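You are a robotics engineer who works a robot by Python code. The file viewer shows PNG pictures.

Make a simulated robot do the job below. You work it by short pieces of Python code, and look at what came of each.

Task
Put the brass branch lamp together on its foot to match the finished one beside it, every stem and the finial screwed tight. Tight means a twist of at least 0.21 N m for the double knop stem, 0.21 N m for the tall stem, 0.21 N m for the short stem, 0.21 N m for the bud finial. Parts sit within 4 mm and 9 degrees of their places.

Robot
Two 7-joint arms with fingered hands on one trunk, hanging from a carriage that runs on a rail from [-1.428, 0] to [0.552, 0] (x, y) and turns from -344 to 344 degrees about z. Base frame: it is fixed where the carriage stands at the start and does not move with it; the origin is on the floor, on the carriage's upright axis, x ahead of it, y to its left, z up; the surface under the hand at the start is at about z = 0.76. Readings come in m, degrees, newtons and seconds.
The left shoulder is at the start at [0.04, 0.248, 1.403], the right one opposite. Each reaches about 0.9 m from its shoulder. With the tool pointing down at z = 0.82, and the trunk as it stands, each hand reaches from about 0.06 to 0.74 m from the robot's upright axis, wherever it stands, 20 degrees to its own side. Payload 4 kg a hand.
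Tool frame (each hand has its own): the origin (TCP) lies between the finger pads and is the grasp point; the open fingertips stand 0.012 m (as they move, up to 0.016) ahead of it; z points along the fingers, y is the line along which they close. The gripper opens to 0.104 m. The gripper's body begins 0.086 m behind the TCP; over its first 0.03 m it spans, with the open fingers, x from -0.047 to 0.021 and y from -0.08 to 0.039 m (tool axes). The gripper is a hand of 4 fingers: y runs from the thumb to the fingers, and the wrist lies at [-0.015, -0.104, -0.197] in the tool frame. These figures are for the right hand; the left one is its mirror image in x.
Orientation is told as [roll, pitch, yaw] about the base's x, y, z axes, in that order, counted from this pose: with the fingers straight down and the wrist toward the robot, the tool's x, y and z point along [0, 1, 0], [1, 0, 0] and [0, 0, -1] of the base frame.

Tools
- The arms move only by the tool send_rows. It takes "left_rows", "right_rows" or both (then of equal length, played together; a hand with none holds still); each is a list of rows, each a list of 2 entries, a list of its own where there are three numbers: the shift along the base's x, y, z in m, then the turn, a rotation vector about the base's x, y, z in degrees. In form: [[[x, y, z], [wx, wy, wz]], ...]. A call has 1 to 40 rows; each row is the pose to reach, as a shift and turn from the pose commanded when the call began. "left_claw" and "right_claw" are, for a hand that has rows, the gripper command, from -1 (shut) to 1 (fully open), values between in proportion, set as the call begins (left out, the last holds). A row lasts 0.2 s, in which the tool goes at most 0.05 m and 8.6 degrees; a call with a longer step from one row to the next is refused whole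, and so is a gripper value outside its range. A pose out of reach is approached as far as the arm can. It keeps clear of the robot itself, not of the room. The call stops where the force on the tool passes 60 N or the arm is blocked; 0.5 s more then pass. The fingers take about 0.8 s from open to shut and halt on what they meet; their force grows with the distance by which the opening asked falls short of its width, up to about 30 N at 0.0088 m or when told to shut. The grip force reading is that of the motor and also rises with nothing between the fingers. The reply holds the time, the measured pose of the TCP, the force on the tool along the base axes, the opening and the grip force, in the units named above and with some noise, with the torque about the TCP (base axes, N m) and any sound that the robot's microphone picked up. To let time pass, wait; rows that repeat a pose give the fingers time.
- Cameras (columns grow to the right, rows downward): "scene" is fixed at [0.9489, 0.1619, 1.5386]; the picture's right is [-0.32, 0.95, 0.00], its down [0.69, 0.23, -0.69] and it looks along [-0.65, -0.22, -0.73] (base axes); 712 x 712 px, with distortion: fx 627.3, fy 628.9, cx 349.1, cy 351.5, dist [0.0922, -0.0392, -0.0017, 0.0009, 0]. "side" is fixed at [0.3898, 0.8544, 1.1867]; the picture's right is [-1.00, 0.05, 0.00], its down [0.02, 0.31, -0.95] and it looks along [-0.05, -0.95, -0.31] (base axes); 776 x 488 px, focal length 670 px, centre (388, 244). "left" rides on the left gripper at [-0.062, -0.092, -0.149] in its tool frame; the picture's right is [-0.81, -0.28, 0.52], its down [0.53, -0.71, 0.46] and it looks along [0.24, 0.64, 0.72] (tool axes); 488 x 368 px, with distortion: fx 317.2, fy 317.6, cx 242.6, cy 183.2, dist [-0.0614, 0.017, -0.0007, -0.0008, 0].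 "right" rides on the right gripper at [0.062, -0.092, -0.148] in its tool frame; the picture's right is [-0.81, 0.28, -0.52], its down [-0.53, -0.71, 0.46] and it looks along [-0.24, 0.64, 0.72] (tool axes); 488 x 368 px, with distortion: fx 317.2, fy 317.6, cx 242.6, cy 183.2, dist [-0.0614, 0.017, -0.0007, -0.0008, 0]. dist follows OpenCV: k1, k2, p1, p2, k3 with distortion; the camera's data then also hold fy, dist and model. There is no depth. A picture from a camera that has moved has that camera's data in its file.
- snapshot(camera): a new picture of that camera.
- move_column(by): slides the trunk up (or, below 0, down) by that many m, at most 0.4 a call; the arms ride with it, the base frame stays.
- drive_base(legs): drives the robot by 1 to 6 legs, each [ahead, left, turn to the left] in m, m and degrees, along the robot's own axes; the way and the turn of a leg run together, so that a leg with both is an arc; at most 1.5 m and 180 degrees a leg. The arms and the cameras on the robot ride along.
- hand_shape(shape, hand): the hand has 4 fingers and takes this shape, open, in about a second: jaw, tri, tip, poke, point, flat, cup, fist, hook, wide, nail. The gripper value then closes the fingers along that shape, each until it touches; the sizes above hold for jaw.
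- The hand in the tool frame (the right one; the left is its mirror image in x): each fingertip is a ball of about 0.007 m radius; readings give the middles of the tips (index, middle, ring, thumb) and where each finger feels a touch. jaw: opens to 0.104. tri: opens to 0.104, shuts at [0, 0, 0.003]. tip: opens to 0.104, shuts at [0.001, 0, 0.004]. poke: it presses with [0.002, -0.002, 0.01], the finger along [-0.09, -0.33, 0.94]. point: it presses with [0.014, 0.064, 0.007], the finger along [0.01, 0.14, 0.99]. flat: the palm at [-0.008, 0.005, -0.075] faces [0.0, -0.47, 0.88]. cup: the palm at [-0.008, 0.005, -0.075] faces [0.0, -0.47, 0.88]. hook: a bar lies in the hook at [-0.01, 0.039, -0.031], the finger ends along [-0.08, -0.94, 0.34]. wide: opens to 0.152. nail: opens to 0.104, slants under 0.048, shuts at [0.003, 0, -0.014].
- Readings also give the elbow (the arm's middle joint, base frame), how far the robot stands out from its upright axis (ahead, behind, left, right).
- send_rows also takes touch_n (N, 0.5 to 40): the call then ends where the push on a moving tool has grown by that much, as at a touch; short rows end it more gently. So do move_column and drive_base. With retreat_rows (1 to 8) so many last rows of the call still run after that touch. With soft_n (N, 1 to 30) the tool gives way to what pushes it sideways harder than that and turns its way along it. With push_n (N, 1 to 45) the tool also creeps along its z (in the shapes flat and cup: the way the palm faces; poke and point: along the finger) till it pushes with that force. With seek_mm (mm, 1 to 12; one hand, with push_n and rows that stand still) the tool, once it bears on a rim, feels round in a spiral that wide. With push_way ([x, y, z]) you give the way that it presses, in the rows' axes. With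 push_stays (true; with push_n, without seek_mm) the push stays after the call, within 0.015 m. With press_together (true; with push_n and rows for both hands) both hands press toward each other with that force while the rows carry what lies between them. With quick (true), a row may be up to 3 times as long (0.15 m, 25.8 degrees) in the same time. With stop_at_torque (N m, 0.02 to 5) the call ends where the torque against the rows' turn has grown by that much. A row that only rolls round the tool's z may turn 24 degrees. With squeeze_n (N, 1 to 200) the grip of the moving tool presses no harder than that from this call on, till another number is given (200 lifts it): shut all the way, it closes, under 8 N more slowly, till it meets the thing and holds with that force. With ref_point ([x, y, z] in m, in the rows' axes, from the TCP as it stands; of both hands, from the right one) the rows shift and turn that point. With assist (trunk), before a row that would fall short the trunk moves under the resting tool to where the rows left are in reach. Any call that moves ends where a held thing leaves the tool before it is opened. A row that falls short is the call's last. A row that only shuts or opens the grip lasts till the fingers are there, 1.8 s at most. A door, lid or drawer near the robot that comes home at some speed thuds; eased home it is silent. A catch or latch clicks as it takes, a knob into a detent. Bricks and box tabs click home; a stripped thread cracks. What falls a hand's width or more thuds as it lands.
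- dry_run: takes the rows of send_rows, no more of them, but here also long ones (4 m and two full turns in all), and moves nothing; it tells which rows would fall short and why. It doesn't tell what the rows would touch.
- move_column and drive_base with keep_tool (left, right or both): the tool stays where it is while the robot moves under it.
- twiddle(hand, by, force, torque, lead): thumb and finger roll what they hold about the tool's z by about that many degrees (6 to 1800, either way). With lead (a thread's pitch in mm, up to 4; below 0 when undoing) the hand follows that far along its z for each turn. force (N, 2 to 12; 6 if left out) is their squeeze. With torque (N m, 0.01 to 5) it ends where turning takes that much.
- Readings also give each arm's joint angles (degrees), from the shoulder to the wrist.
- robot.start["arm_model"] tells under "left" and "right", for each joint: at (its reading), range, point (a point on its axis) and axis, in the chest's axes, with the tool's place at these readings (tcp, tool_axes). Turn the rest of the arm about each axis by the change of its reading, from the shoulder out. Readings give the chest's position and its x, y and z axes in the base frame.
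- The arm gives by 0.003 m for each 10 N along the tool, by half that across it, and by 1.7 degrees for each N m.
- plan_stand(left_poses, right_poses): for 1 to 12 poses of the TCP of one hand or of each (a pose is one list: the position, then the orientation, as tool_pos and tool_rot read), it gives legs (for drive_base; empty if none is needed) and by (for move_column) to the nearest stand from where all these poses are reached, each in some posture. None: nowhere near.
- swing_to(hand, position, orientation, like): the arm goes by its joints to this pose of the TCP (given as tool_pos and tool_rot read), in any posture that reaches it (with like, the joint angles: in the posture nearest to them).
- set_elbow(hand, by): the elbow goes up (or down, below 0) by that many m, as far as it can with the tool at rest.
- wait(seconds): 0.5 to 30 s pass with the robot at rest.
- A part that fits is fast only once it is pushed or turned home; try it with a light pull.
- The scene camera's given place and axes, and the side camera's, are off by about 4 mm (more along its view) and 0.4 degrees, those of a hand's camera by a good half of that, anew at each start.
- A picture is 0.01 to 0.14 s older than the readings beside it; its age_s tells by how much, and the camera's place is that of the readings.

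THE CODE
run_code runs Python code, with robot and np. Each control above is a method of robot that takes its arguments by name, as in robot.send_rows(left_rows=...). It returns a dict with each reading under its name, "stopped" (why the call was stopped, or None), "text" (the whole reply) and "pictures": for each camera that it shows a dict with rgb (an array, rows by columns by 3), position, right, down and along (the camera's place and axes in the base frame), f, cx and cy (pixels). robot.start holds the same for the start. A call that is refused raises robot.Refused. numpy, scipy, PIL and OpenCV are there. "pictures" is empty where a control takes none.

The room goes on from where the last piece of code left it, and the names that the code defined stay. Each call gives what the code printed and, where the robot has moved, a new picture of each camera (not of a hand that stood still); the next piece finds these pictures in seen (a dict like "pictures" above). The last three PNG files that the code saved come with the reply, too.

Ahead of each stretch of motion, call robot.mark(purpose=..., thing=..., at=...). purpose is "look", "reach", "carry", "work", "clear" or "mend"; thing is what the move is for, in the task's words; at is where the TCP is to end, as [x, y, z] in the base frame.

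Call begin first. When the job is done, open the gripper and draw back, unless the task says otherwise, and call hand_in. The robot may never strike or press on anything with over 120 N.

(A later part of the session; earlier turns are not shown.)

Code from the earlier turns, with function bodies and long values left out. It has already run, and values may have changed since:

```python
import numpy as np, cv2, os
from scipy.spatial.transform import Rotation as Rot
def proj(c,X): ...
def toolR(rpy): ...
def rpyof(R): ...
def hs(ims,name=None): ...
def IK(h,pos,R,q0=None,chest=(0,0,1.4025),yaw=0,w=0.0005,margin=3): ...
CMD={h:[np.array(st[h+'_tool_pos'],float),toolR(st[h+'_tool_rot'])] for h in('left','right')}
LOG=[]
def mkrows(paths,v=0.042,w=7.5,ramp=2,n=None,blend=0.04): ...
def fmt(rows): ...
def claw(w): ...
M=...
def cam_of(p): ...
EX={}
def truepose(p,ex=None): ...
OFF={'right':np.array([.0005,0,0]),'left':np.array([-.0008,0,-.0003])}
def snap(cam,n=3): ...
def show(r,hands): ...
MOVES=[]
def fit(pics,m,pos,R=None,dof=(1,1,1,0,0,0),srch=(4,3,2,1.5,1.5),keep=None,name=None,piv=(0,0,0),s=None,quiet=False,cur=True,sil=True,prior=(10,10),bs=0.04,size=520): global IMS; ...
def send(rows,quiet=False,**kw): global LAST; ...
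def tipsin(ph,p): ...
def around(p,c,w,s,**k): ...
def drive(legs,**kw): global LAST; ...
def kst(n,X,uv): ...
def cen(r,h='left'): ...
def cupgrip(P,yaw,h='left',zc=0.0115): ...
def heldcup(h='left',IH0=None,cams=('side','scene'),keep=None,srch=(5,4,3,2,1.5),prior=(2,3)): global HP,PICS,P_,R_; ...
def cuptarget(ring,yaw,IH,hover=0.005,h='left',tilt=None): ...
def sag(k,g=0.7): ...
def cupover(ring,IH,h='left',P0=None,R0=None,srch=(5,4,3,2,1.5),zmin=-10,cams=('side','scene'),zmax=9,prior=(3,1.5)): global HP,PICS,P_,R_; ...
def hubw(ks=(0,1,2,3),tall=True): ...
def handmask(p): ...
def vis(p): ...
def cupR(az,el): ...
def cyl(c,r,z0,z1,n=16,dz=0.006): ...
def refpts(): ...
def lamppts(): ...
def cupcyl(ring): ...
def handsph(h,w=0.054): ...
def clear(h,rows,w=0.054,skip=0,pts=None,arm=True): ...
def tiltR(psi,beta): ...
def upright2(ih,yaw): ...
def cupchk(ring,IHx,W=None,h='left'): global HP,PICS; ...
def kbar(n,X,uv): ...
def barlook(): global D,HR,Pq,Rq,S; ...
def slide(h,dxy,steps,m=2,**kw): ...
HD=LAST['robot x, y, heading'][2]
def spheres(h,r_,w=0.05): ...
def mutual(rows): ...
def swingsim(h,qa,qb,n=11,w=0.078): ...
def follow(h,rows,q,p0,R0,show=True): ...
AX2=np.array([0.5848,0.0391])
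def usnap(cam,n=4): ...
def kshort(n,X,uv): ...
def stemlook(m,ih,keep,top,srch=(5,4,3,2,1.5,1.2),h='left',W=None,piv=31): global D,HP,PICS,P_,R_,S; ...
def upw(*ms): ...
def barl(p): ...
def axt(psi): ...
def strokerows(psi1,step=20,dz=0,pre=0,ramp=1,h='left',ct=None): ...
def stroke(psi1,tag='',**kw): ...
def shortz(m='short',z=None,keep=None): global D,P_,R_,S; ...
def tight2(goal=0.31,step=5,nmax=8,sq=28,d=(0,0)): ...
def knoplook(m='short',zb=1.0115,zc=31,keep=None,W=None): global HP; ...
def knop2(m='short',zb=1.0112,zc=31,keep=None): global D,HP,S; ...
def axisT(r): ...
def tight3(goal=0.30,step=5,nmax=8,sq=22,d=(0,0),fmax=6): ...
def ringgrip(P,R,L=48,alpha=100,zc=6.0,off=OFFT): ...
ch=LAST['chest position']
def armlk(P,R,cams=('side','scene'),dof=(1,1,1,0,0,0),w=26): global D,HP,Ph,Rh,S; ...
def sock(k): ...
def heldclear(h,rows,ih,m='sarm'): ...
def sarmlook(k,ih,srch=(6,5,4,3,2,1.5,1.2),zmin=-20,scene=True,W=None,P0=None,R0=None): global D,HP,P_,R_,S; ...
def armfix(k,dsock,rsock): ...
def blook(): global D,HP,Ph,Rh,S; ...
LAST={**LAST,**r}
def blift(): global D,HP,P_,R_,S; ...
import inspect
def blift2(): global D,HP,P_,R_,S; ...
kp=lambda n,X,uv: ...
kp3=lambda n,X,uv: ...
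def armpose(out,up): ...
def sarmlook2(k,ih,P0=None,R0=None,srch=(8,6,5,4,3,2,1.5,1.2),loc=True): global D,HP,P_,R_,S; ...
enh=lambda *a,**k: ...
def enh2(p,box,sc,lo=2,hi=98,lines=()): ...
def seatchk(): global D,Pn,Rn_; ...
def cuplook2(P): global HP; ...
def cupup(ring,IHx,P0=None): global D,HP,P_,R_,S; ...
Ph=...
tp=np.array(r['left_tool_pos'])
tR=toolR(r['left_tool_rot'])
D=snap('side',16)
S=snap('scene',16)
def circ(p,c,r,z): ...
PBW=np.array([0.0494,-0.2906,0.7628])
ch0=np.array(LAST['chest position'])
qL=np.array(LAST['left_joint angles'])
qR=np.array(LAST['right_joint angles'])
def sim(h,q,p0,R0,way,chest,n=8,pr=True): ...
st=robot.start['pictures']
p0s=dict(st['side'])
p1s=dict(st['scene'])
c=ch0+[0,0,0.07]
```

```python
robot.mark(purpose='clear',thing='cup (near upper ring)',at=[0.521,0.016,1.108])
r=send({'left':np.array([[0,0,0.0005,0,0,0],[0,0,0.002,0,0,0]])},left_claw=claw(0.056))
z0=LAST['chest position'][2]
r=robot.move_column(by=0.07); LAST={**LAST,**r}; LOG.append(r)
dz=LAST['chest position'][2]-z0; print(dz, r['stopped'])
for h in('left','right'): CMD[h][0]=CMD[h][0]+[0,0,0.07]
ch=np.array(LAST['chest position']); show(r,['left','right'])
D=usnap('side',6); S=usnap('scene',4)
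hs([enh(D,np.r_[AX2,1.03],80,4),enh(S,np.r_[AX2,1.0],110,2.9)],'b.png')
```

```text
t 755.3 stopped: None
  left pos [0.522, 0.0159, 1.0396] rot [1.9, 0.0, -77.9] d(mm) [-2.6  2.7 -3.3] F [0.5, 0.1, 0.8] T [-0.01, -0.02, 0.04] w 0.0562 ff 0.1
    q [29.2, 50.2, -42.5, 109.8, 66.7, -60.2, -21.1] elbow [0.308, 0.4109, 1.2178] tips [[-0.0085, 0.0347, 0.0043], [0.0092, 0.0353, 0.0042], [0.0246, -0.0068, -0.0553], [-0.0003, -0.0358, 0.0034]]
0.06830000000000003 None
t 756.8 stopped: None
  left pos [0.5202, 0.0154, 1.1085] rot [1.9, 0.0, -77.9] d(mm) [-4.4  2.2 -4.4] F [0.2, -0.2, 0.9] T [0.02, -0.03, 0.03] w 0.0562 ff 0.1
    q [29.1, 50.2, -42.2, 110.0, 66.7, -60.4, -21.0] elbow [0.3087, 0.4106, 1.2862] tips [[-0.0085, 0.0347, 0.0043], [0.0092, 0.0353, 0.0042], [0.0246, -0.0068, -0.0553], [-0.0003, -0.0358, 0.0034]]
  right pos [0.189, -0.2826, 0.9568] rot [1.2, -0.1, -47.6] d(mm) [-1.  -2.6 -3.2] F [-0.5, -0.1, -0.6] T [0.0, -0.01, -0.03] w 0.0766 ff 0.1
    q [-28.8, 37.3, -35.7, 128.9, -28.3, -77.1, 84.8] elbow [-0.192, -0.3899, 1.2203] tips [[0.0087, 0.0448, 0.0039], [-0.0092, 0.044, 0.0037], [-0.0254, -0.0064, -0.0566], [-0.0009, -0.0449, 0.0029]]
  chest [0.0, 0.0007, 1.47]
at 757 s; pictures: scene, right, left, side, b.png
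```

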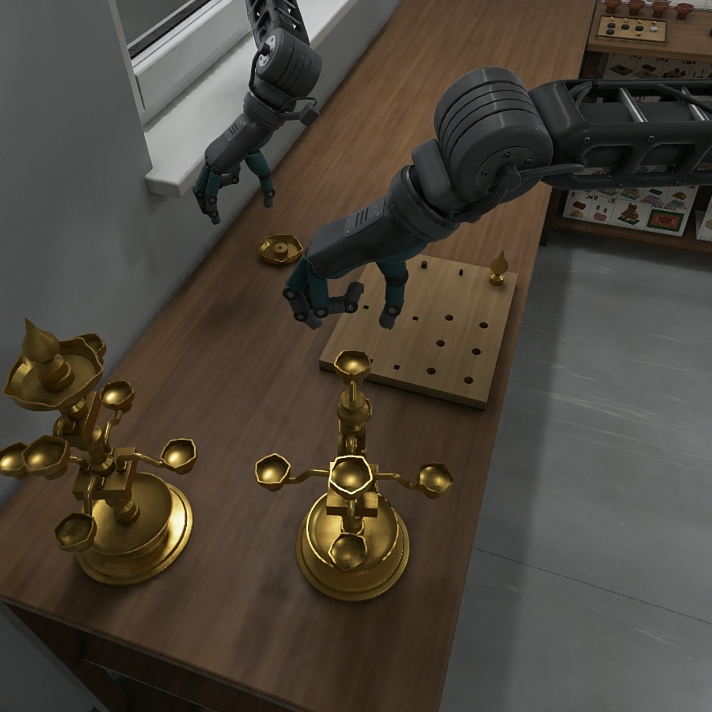

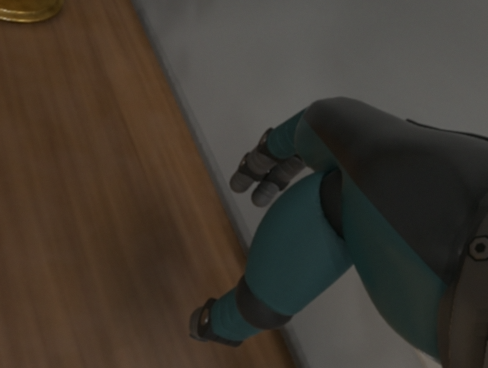

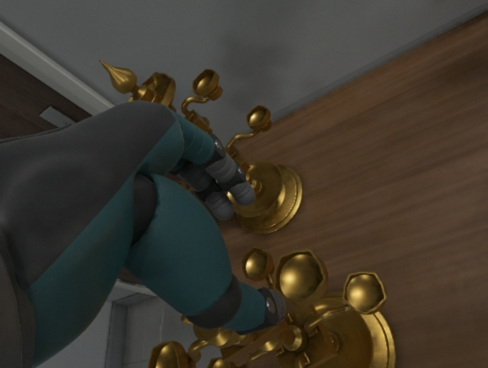

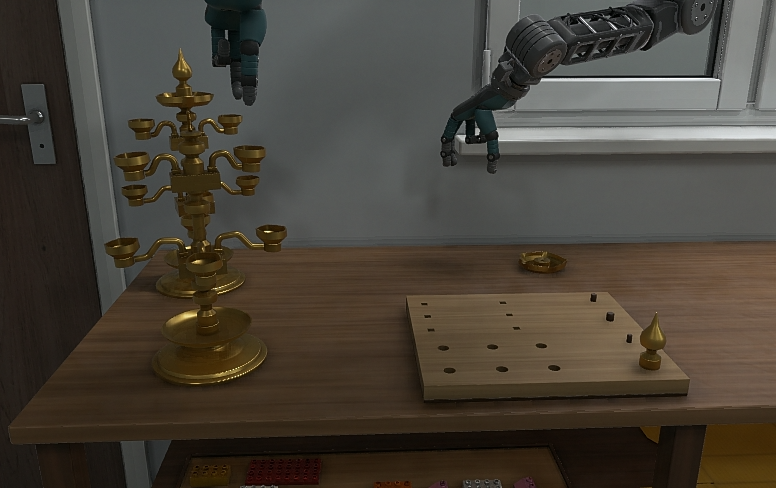

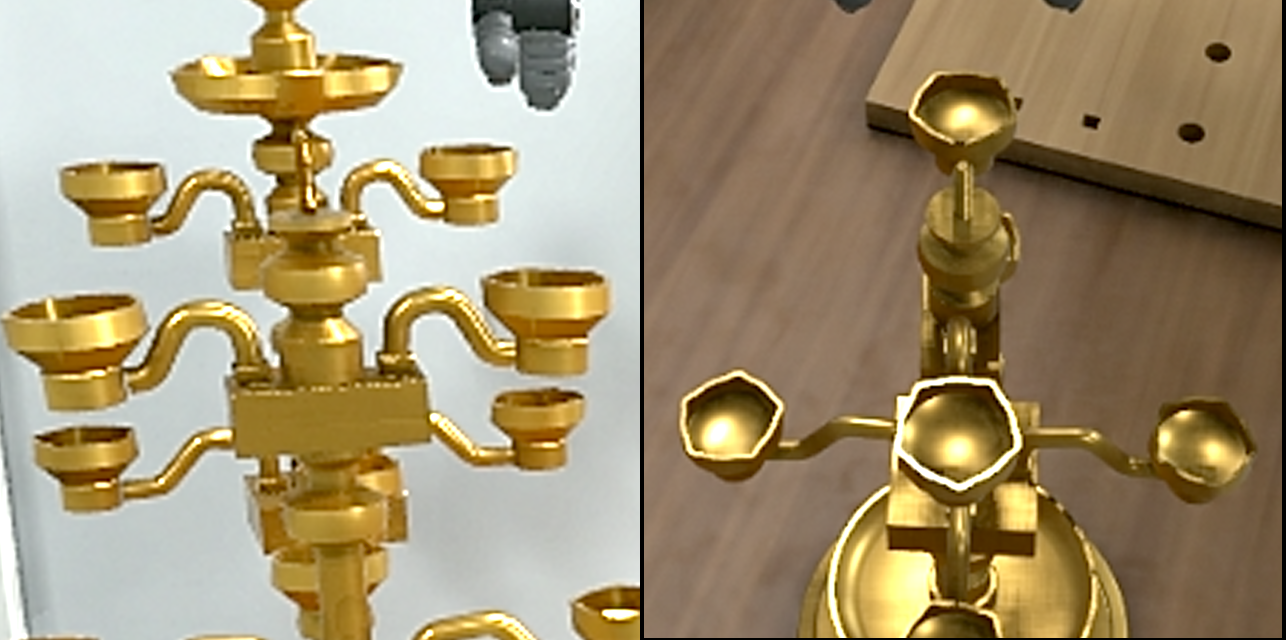

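```python
OFF['left']=np.array([-0.0045,0.002,-0.003]); OFF['right']=np.array([-0.0015,-0.001,-0.0025])
PF=np.array([0.0295,0.1295,0.7847])
RgL=toolR((0,0,-105)); gL=PF+[0,0,.0355]-RgL@[0,-.001,.0035]-OFF['left']
RgR=toolR((0,0,-66)); gR=PBW+[0,0,.0095]-RgR@[0,-.0005,.0035]-OFF['right']
pathL=[(gL+RgL@[.075,0,0]+[0,0,.06],RgL),(gL+[0,0,.022],RgL)]
pathR=[(gR+[0.015,0.003,0.075],RgR),(gR+[0,0,.028],RgR)]
rows=mkrows({'left':pathL,'right':pathR},0.044,7.5,ramp=3,blend=0.05)
t=robot.dry_run(left_rows=fmt(rows['left']),right_rows=fmt(rows['right']))['text']; print(len(rows['left']),t[:400])
clear('left',rows['left'],w=0.052); mutual(rows)
q,E=follow('left',rows['left'][2::3],np.array(LAST['left_joint angles']),*CMD['left'])
q,E=follow('right',rows['right'][2::3],np.array(LAST['right_joint angles']),*CMD['right'])
print(((CMD['left'][0]+rows['left'][-5:,:3]-gL)@RgL*1000).round())
```

```text
16 every row is in reach
left fingertips at the last pose, as now bent (base frame): [[0.013, 0.097, 0.841], [0.03, 0.093, 0.841], [0.055, 0.13, 0.9], [0.039, 0.164, 0.842]]
right fingertips at the last pose, as now bent (base frame): [[0.078, -0.328, 0.801], [0.061, -0.336, 0.8], [0.025, -0.296, 0.86], [0.032, -0.251, 0.801]]
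lamp [ 58  47  39  56  82 109 144 183 215 248 284 322 357 381 399 408] 
  by [ 8  8  8  8 18 18 18 18 18 18 18 18 35 35 35 35] 
 ref 194.0 wall 396.0 q [-31.  53. -60. 112.  14. -18. -29.]
hands apart [329 316 297 273 251 232 216 204 197 194 196 201 208 217 225 229]
[ 23.  54. -43. 116.  66. -56. -22.] [0.285 0.435 1.289] 0.0
[  9.  62. -49. 126.  58. -45. -23.] [0.241 0.475 1.304] 0.0
[ -5.  64. -55. 128.  44. -34. -25.] [0.203 0.492 1.306] 0.0
[-17.  61. -61. 123.  29. -26. -29.] [0.157 0.494 1.291] 0.0
[-29.  54. -60. 114.  16. -19. -29.] [0.103 0.489 1.279] 0.0
[-31.  36. -36. 127. -31. -78.  88.] [-0.204 -0.381  1.223] 0.0
[-35.  36. -36. 123. -36. -76.  97.] [-0.222 -0.372  1.232] 0.0
[-39.  34. -36. 118. -39. -74. 105.] [-0.236 -0.361  1.238] 0.0
[-40.  33. -36. 111. -42. -71. 113.] [-0.241 -0.351  1.237] 0.0
[-39.  31. -37. 104. -44. -67. 117.] [-0.237 -0.343  1.231] 0.0
[[ 97.  -1. -72.]
 [ 59.  -0. -52.]
 [ 29.   0. -37.]
 [ 10.   0. -27.]
 [  0.   0. -22.]]
at 757 s; pictures: scene, side
```

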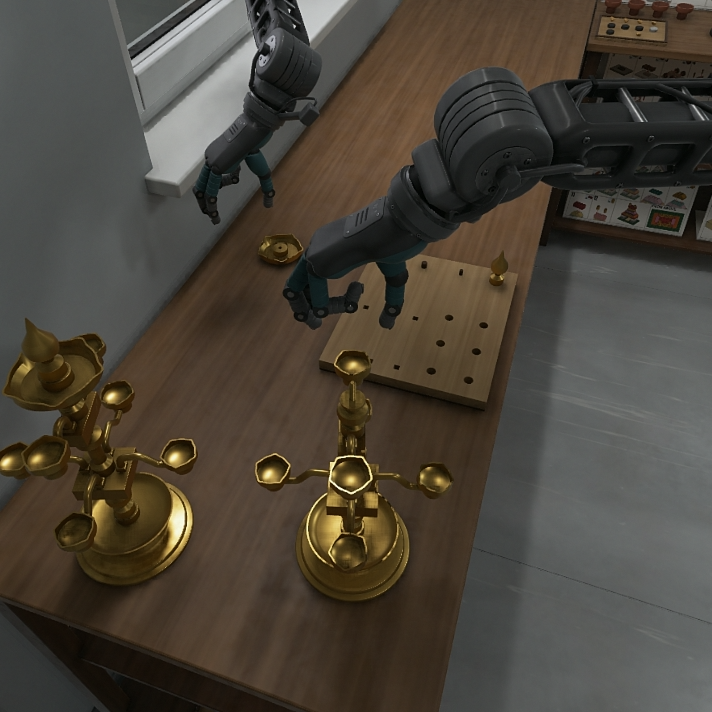

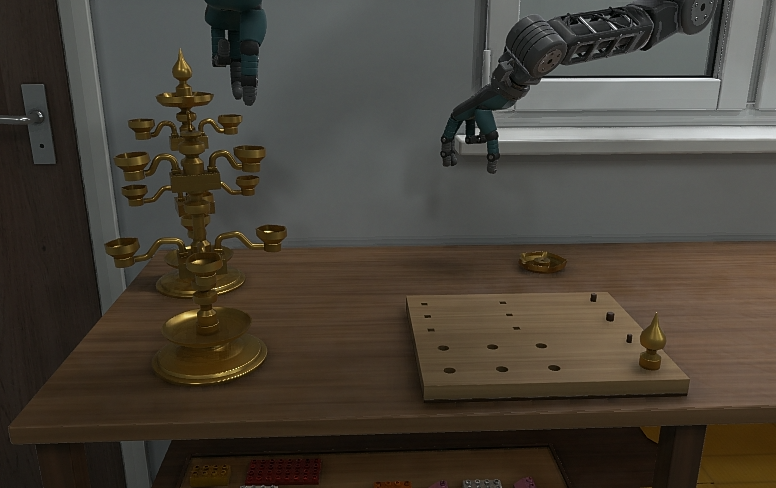

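```python
robot.mark(purpose='reach',thing='bowl (right hand) and bud finial (left hand)',at=[0.049,-0.29,0.804])
r=send(rows,left_claw=claw(0.052),right_claw=1.0)
def rdpic(h,n=3):
    p=snap(h,n); EX[id(p)]=np.r_[np.array(LAST[h+'_tool_pos'])-(CMD[h][0]+OFF[h]),0,0,0]; return p
M['bowl2']=dict(prims=[],curves=[])
def lathe(prof_,n=48):
    t=np.linspace(0,2*np.pi,n,endpoint=False); return np.vstack([np.c_[r_*np.cos(t),r_*np.sin(t),np.full(n,z_)]/1000 for z_,r_ in prof_])
def ringc(r_,z_,n=60):
    t=np.linspace(0,2*np.pi,n); return np.c_[r_*np.cos(t),r_*np.sin(t),np.full(n,z_)]/1000
print(M['boss']['curves'][0].shape,M['boss']['prims'][0].shape,len(M['fin']['prims']))
HL=rdpic('left'); HR=rdpic('right'); D=snap('side',4); S=snap('scene',4)
hs([np.array(enh2(HR,(100,150,400,368),2.6,lines=[circ(HR,PBW,.041,.005),circ(HR,PBW,.015,.012),circ(HR,PBW,.003,.012)])),around(S,PBW+[0,0,.015],45,6,lines=tipsin(HR,S))],'b.png')
tp,tR=truepose(HL)
Ph,Rh=fit([HL],'fin',PF,np.eye(3),dof=(1,1,1,0,0,0),srch=(6,4,3,2,1.5),prior=(3,2),size=450,keep=vis(HL))
print('finial bud in tool: hand',(tR.T@(Ph+[0,0,.0355]-tp)*1000).round(1),'fixed',(tR.T@(PF+[0,0,.0355]-tp)*1000).round(1))
hs(IMS+[around(p,PF+[0,0,.045],45,5,lines=tipsin(HL,p)) for p in(D,S)],'a.png')
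```

```text
t 760.5 stopped: None
  left pos [0.0304, 0.1301, 0.8461] rot [0.8, -0.2, -104.5] d(mm) [-3.3  3.6 -2.6] F [0.6, 0.7, -0.3] T [0.0, 0.03, -0.04] w 0.0516 ff 0.0
    q [-31.5, 53.3, -59.5, 111.3, 12.2, -16.4, -27.3] elbow [0.093, 0.4887, 1.2786] tips [[-0.0088, 0.0333, 0.0039], [0.009, 0.0324, 0.0037], [0.0246, -0.0068, -0.0553], [0.0003, -0.034, 0.003]]
  right pos [0.0515, -0.2909, 0.8041] rot [1.3, 0.0, -65.3] d(mm) [ 0.4 -0.8 -2.2] F [1.2, 0.1, 0.3] T [0.04, -0.02, -0.04] w 0.1024 ff 0.0
    q [-39.3, 30.6, -36.2, 102.0, -45.8, -64.2, 118.7] elbow [-0.2377, -0.3403, 1.2332] tips [[0.009, 0.0586, 0.0038], [-0.0088, 0.0584, 0.0042], [-0.0254, -0.0064, -0.0566], [0.0003, -0.0588, 0.0011]]
(41, 3) (80, 3) 8
Traceback (most recent call last):
  File "code315", line 12, in <module>
    hs([np.array(enh2(HR,(100,150,400,368),2.6,lines=[circ(HR,PBW,.041,.005),circ(HR,PBW,.015,.012),circ(HR,PBW,.003,.012)])),around(S,PBW+[0,0,.015],45,6,lines=tipsin(HR,S))],'b.png')
                                                                                                                                                                 ~~~~~~^^^^^^
  File "code77", line 2, in tipsin
    tp,tR=truepose(ph); return [ball(cam_of(p),tp+tR@t,.007) for t in ph['tips']]
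                                ~~~~^^^^^^^^^^^^^^^^^^^^^^^^
  File "code7", line 10, in ball
    def ball(cam,c,r): return proj(cam,circ(c,r,np.array(c)-cam['position']))
                                       ~~~~^^^^^^^^^^^^^^^^^^^^^^^^^^^^^^^^^
TypeError: circ() missing 1 required positional argument: 'z'
at 761 s; pictures: scene, right, left, side
```

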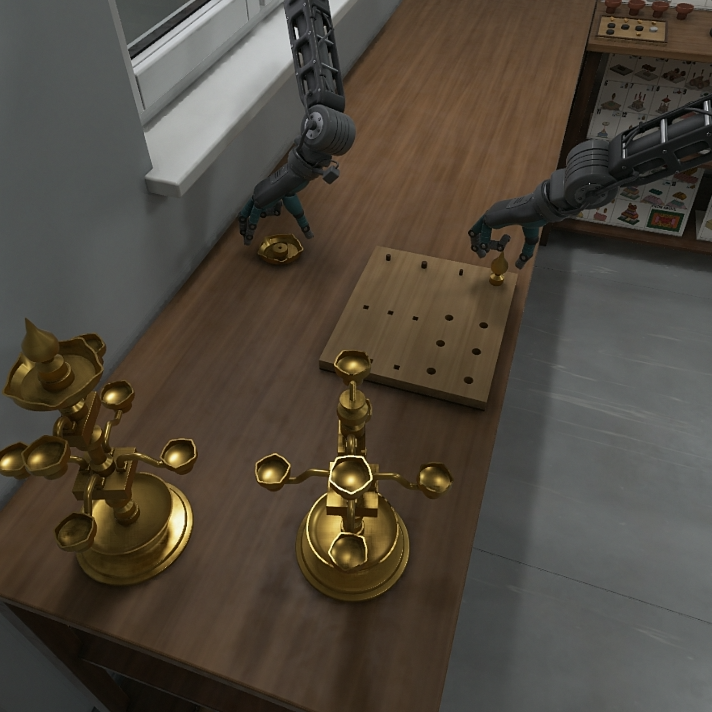

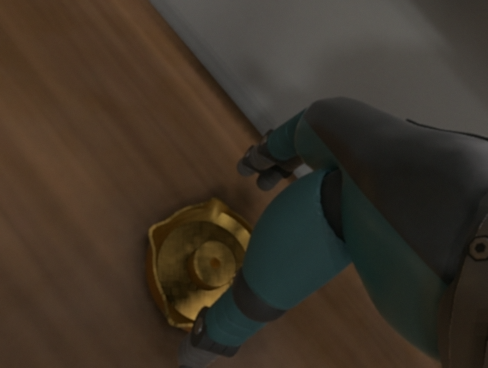

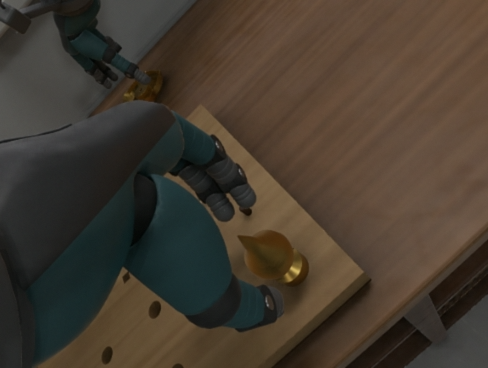

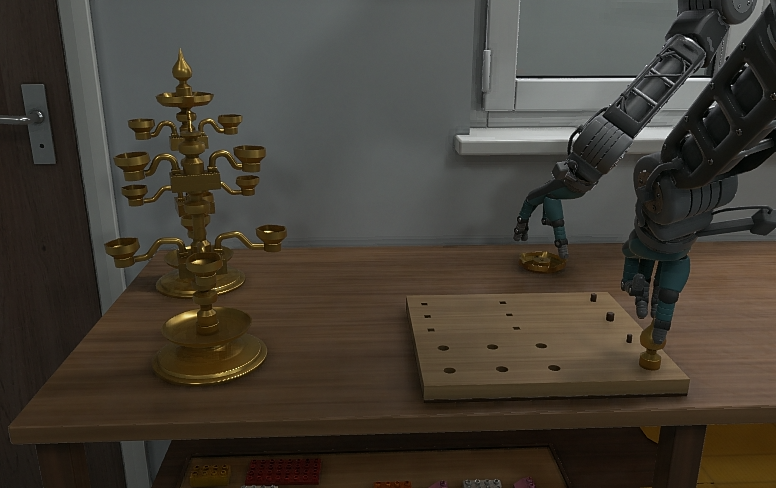

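```python
hcirc=circ
def circ(c,r,n=(0,0,1),k=41):
    n=np.array(n,float); n/=np.linalg.norm(n); a=np.cross(n,[1,0,0] if abs(n[0])<0.9 else [0,1,0]); a/=np.linalg.norm(a); b=np.cross(n,a); t=np.linspace(0,2*np.pi,k)
    return np.array(c)+r*(np.outer(np.cos(t),a)+np.outer(np.sin(t),b))
hs([enh2(HR,(100,150,400,368),2.6,lines=[hcirc(HR,PBW,.041,.005),hcirc(HR,PBW,.015,.012),hcirc(HR,PBW,.003,.012)]),around(S,PBW+[0,0,.015],45,6,lines=tipsin(HR,S))],'b.png')
tp,tR=truepose(HL)
Ph,Rh=fit([HL],'fin',PF,np.eye(3),dof=(1,1,1,0,0,0),srch=(6,4,3,2,1.5),prior=(3,2),size=450,keep=vis(HL))
print('finial bud in tool: hand',(tR.T@(Ph+[0,0,.0355]-tp)*1000).round(1),'fixed',(tR.T@(PF+[0,0,.0355]-tp)*1000).round(1))
A=IMS[:]
tp2,tR2=truepose(HR)
Pb,_=fit([HR],'boss',PBW,np.eye(3),dof=(1,1,0,0,0,0),srch=(6,4,3,2,1.5),prior=(3,2),size=450,keep=lambda n,X,uv:uv[:,0]<232)
print('bowl in tool: hand',(tR2.T@(Pb+[0,0,.0095]-tp2)*1000).round(1),'fixed',(tR2.T@(PBW+[0,0,.0095]-tp2)*1000).round(1))
hs(A+[around(p,PF+[0,0,.045],45,5,lines=tipsin(HL,p)) for p in(D,S)]+IMS,'a.png')
```

```text
fit pos [0.0275 0.1296 0.7857] rpy [0. 0. 0.] n [72] bias [0.13] med 0.21 sd [0.22 0.67 1.37]
finial bud in tool: hand [-3.   1.1 24.8] fixed [-1.1  0.7 25.9]
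fit pos [ 0.0484 -0.2902  0.7628] rpy [0. 0. 0.] n [150] bias [-0.05] med 0.29 sd [0.07 0.08]
bowl in tool: hand [-3.2 -1.9 31.7] fixed [-2.5 -1.2 31.8]
at 761 s; pictures: b.png, a.png
```

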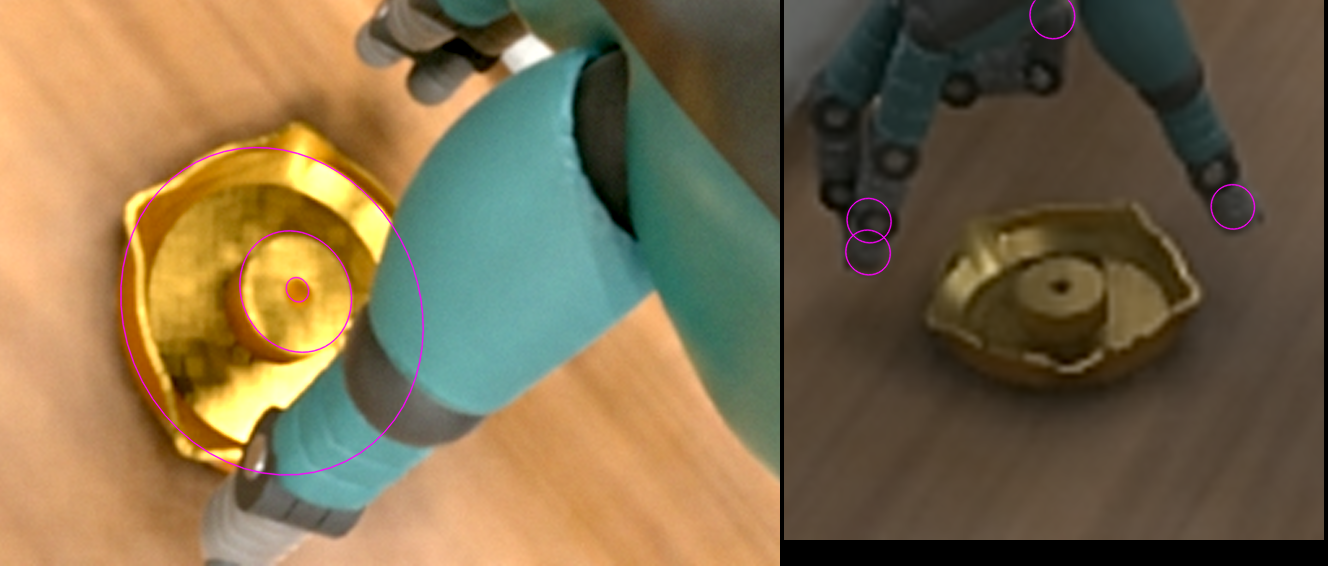

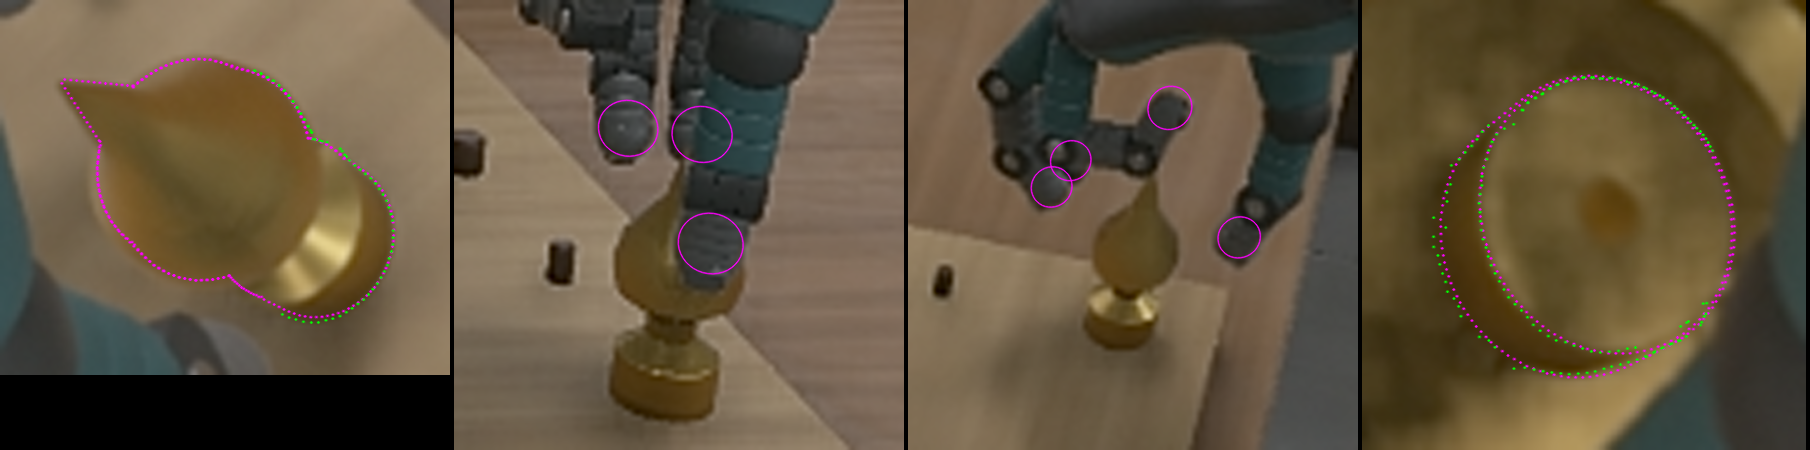

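```python
def downrows(dxy,dz,n=6,m=3):
    rows=np.zeros((n,6)); w=np.linspace(1,0.22,n); rows[:,2]=-dz/1000*np.cumsum(w)/w.sum(); s_=np.minimum(1,np.arange(1,n+1)/m); rows[:,0]=dxy[0]/1000*s_; rows[:,1]=dxy[1]/1000*s_; return rows
robot.mark(purpose='reach',thing='bowl (right hand) and bud finial (left hand)',at=[0.049,-0.291,0.776])
r=send({'left':downrows((-1.8,-1.5),21.2,5),'right':downrows((-2.6,-0.6),27.3,5)})
HL=rdpic('left'); HR=rdpic('right'); D=snap('side',4); S=snap('scene',4)
tp,tR=truepose(HL)
Ph,Rh=fit([HL],'fin',PF,np.eye(3),dof=(1,1,1,0,0,0),srch=(6,4,3,2,1.5),prior=(2,2),size=400,keep=lambda n,X,uv:(uv[:,0]>238)&(uv[:,1]<272))
print('finial bud in tool: hand',(tR.T@(Ph+[0,0,.0355]-tp)*1000).round(1),'fixed',(tR.T@(PF+[0,0,.0355]-tp)*1000).round(1))
hs(IMS+[around(p,PF+[0,0,.04],40,5.5,lines=tipsin(HL,p)) for p in(D,S)],'a.png')
tp2,tR2=truepose(HR)
Pb,_=fit([HR],'boss',PBW,np.eye(3),dof=(1,1,0,0,0,0),srch=(6,4,3,2,1.5),prior=(3,2),size=400,keep=lambda n,X,uv:uv[:,0]<240)
print('bowl in tool: hand',(tR2.T@(Pb+[0,0,.0095]-tp2)*1000).round(1),'fixed',(tR2.T@(PBW+[0,0,.0095]-tp2)*1000).round(1))
hs(IMS+[around(p,PBW+[0,0,.015],42,5.5,lines=tipsin(HR,p)) for p in(D,S)],'b.png')
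```

```text
t 761.9 stopped: None
  left pos [0.0281, 0.1273, 0.8239] rot [0.7, -0.2, -104.5] d(mm) [-3.8  2.3 -3.6] F [0.0, 0.1, 0.0] T [0.0, 0.02, -0.02] w 0.0516 ff 0.2
    q [-28.9, 51.0, -61.6, 106.6, 13.3, -14.6, -28.3] elbow [0.0932, 0.4767, 1.2684] tips [[-0.0088, 0.0333, 0.0039], [0.009, 0.0324, 0.0037], [0.0246, -0.0068, -0.0553], [0.0003, -0.034, 0.003]]
  right pos [0.0489, -0.2922, 0.7766] rot [1.2, 0.0, -65.3] d(mm) [ 0.4 -1.5 -2.4] F [0.0, 0.5, 0.5] T [0.0, -0.02, 0.03] w 0.1024 ff 0.0
    q [-37.0, 28.3, -36.6, 95.3, -47.5, -61.1, 121.1] elbow [-0.2257, -0.3339, 1.2203] tips [[0.009, 0.0586, 0.0038], [-0.0088, 0.0584, 0.0042], [-0.0254, -0.0064, -0.0566], [0.0003, -0.0588, 0.0011]]
fit pos [0.0268 0.1291 0.7854] rpy [0. 0. 0.] n [101] bias [0.15] med 0.19 sd [0.17 0.47 0.7 ]
finial bud in tool: hand [-1.8 -1.4  3. ] fixed [ 0.8 -2.5  3.7]
fit pos [ 0.049  -0.2898  0.7628] rpy [0. 0. 0.] n [137] bias [0.07] med 0.25 sd [0.07 0.07]
bowl in tool: hand [ 1.  -2.1  4.3] fixed [ 1.  -1.2  4.3]
at 762 s; pictures: scene, right, left, side, a.png, b.png
```

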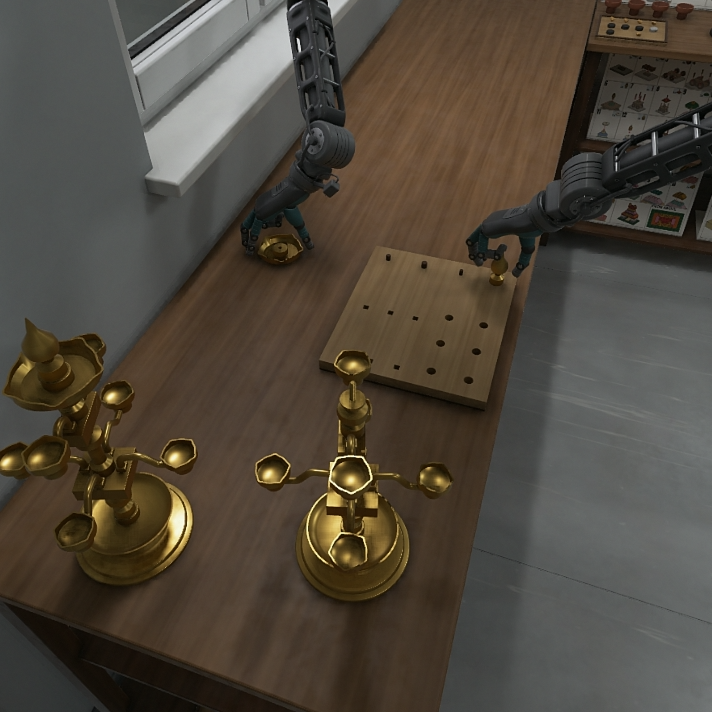

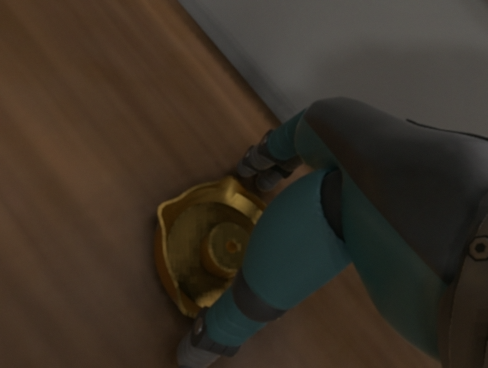

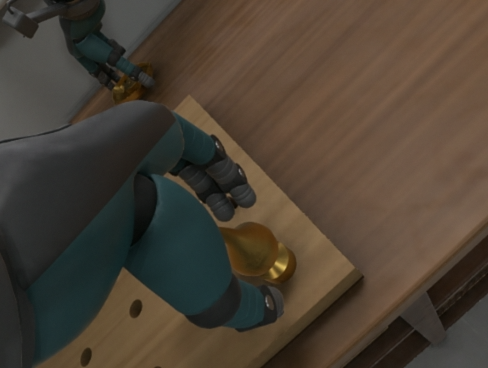

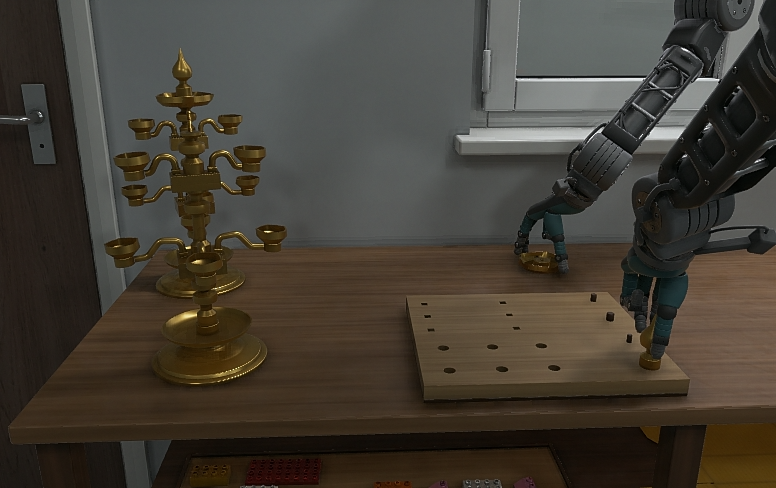

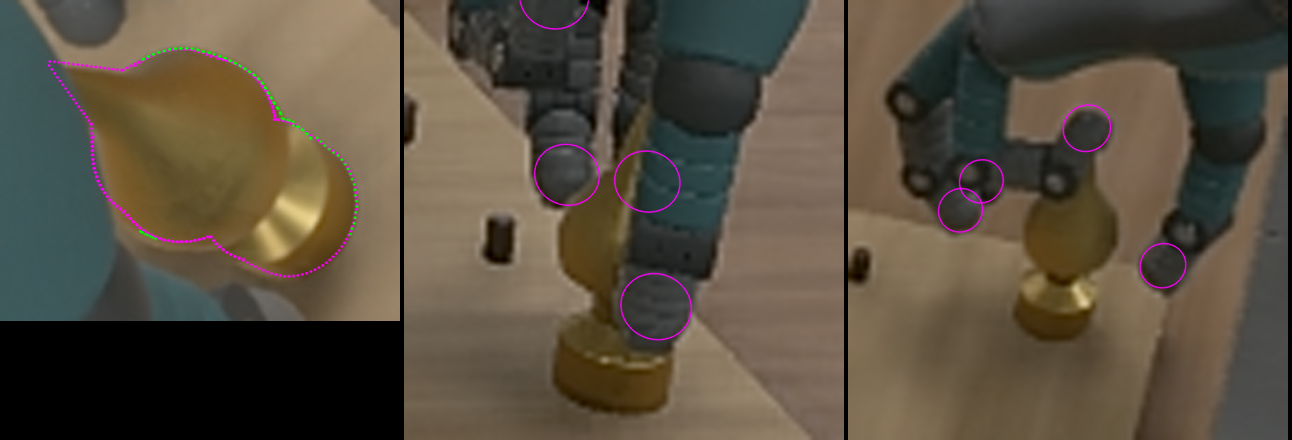

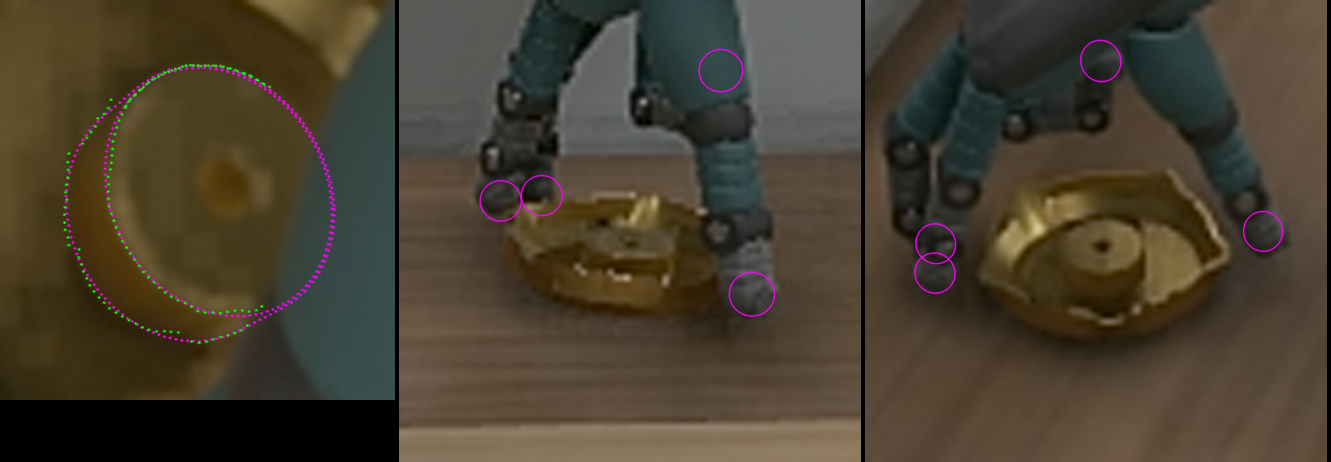

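```python
rl=np.zeros((5,6)); rr_=np.zeros((5,6)); rl[:,:3]=np.array([-0.2,0.5,0])/1000; rr_[:,:3]=np.array([0.2,0.9,-1.1])/1000
r=send({'left':rl,'right':rr_},left_claw=-1,right_claw=-1,squeeze_n=14)
print(cen(r,'left'),cen(r,'right'))
```

```text
t 763.3 stopped: None
  left pos [0.0281, 0.1269, 0.8241] rot [0.8, -0.2, -104.5] d(mm) [-3.6  1.4 -3.4] F [-0.9, -0.4, 0.1] T [0.0, -0.03, 0.0] w 0.0256 ff 7.1
    q [-29.0, 51.0, -61.6, 106.7, 13.3, -14.6, -28.3] elbow [0.0932, 0.4767, 1.2684] tips [[-0.0087, 0.0183, 0.0038], [0.0087, 0.0155, 0.0039], [0.0246, -0.0068, -0.0553], [-0.0003, -0.0244, 0.0025]]
  right pos [0.0486, -0.2919, 0.7763] rot [1.2, 0.1, -65.3] d(mm) [-0.1 -2.1 -1.6] F [-0.1, 1.2, 0.6] T [0.08, 0.03, 0.02] w 0.082 ff 14.0
    q [-37.0, 28.2, -36.6, 95.3, -47.4, -61.0, 121.1] elbow [-0.2257, -0.3339, 1.2203] tips [[0.0091, 0.0461, 0.0045], [-0.0091, 0.0458, 0.004], [-0.0259, -0.0073, -0.0583], [0.0005, -0.0501, 0.0031]]
  | left_mean force: [0.03, -0.18, -0.05]
  | left_touch: [-, [0.0066, 0.0112, 0.0023], -, [0.0006, -0.0185, 0.0044]]
  | right_mean force: [-0.16, 0.17, -0.02]
  | right_touch: [[0.0071, 0.0423, 0.0002], [-0.0078, 0.0411, 0.0014], -, [-0.0008, -0.0451, -0.0004]]
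None [[ 3.1 -1.4 43.9]
 [ 0.8 -1.6 48.5]]
at 763 s; pictures: scene, right, left, side
```

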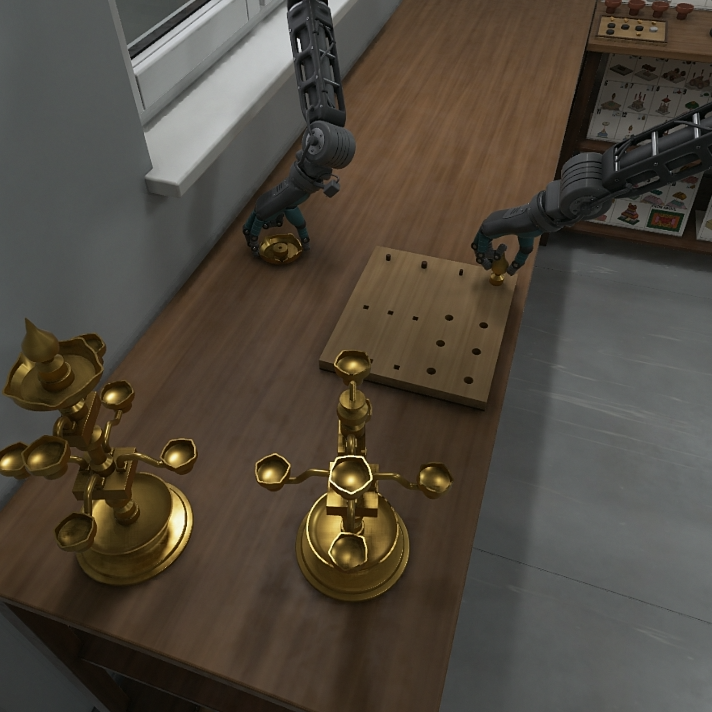

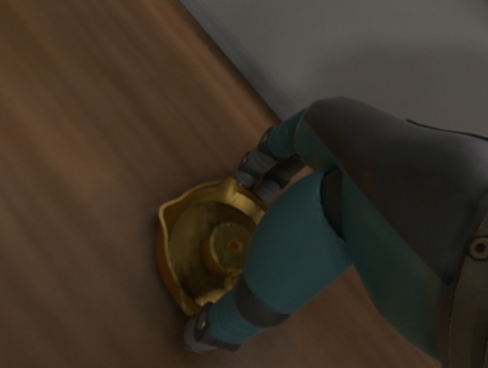

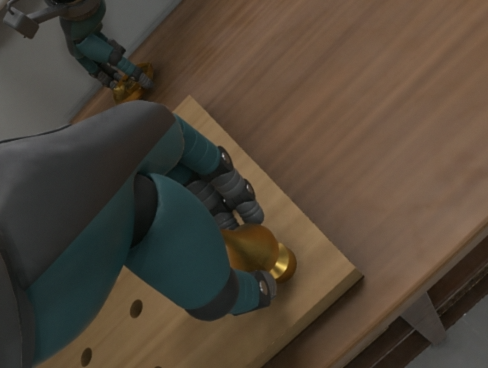

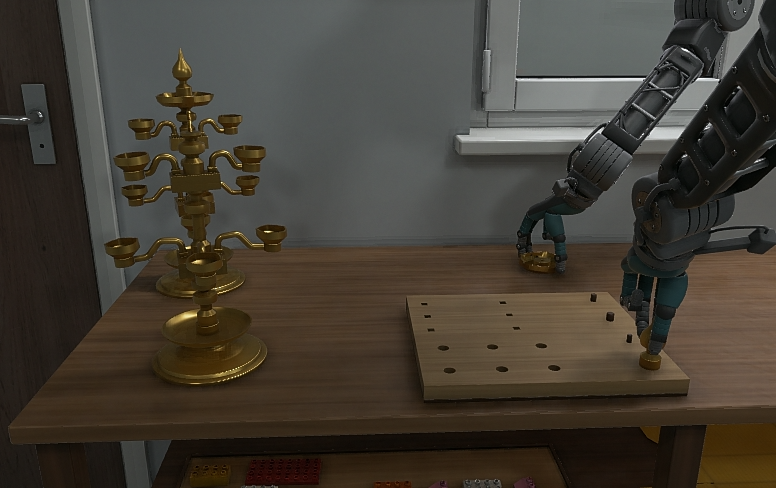

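```python
r=robot.wait(seconds=0.6); LAST={**LAST,**r}; show(r,['left','right']); print(cen(r,'left'),cen(r,'right'))
HL=rdpic('left'); HR=rdpic('right'); D=snap('side',6); S=snap('scene',6)
tp,tR=truepose(HL)
Ph,Rh=fit([HL],'fin',PF+[-.002,0,0.0005],np.eye(3),dof=(1,1,1,0,0,0),srch=(6,4,3,2,1.5),prior=(2,2),size=400,keep=lambda n,X,uv:(uv[:,0]>238)&(uv[:,1]<268)&(uv[:,1]>226))
print('finial bud in tool: hand',(tR.T@(Ph+[0,0,.0355]-tp)*1000).round(1),'fixed',(tR.T@(PF+[0,0,.0355]-tp)*1000).round(1))
hs([enh2(HL,(195,170,315,315),4)]+[enh(p,PF+[0,0,.04],36,8) for p in(D,S)],'a.png')
hs([enh2(HR,(140,140,300,360),2.7)]+[enh(p,PBW+[0,0,.012],36,8) for p in(D,S)],'b.png')
```

```text
t 763.9 stopped: None
  left pos [0.028, 0.1273, 0.8243] rot [0.7, -0.1, -104.5] d(mm) [-3.7  1.8 -3.2] F [-0.8, 0.2, 0.8] T [0.02, -0.02, 0.04] w 0.0208 ff 11.4
    q [-29.0, 51.0, -61.6, 106.7, 13.3, -14.7, -28.3] elbow [0.0898, 0.4771, 1.2679] tips [[-0.0081, 0.0158, 0.0037], [0.0094, 0.0163, 0.0035], [0.0254, -0.0071, -0.0596], [0.0002, -0.0222, 0.0032]]
  right pos [0.0488, -0.2922, 0.7763] rot [1.4, 0.1, -65.3] d(mm) [ 0.1 -2.4 -1.6] F [0.6, 1.0, -0.5] T [0.06, 0.0, -0.03] w 0.0821 ff 13.4
    q [-37.0, 28.3, -36.6, 95.3, -47.4, -61.0, 121.1] elbow [-0.2257, -0.3339, 1.2203] tips [[0.0091, 0.0461, 0.0045], [-0.0088, 0.0441, 0.0038], [-0.025, -0.0072, -0.0623], [0.0005, -0.0501, 0.0031]]
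  | left_mean force: [0.12, -0.15, 0.59]
  | left_touch: [[-0.0067, 0.0118, 0.0039], [0.0066, 0.0112, 0.0047], -, [0.0003, -0.0171, 0.0043]]
  | right_mean force: [0.22, 0.69, 0.07]
  | right_touch: [[0.0068, 0.0417, -0.0003], [-0.0081, 0.0402, 0.001], -, [-0.0012, -0.045, 0.0004]]
[[-0.7 -2.  15.1]
 [ 1.2 -2.1 20.1]] [[ 3.6 -1.7 43.5]
 [ 5.4 -2.1 48.3]]
fit pos [0.0266 0.1291 0.7849] rpy [0. 0. 0.] n [58] bias [-0.] med 0.11 sd [0.18 0.57 0.98]
finial bud in tool: hand [-1.8 -1.4  3.8] fixed [ 0.9 -2.5  4.1]
at 764 s; pictures: scene, left, side, a.png, b.png
```

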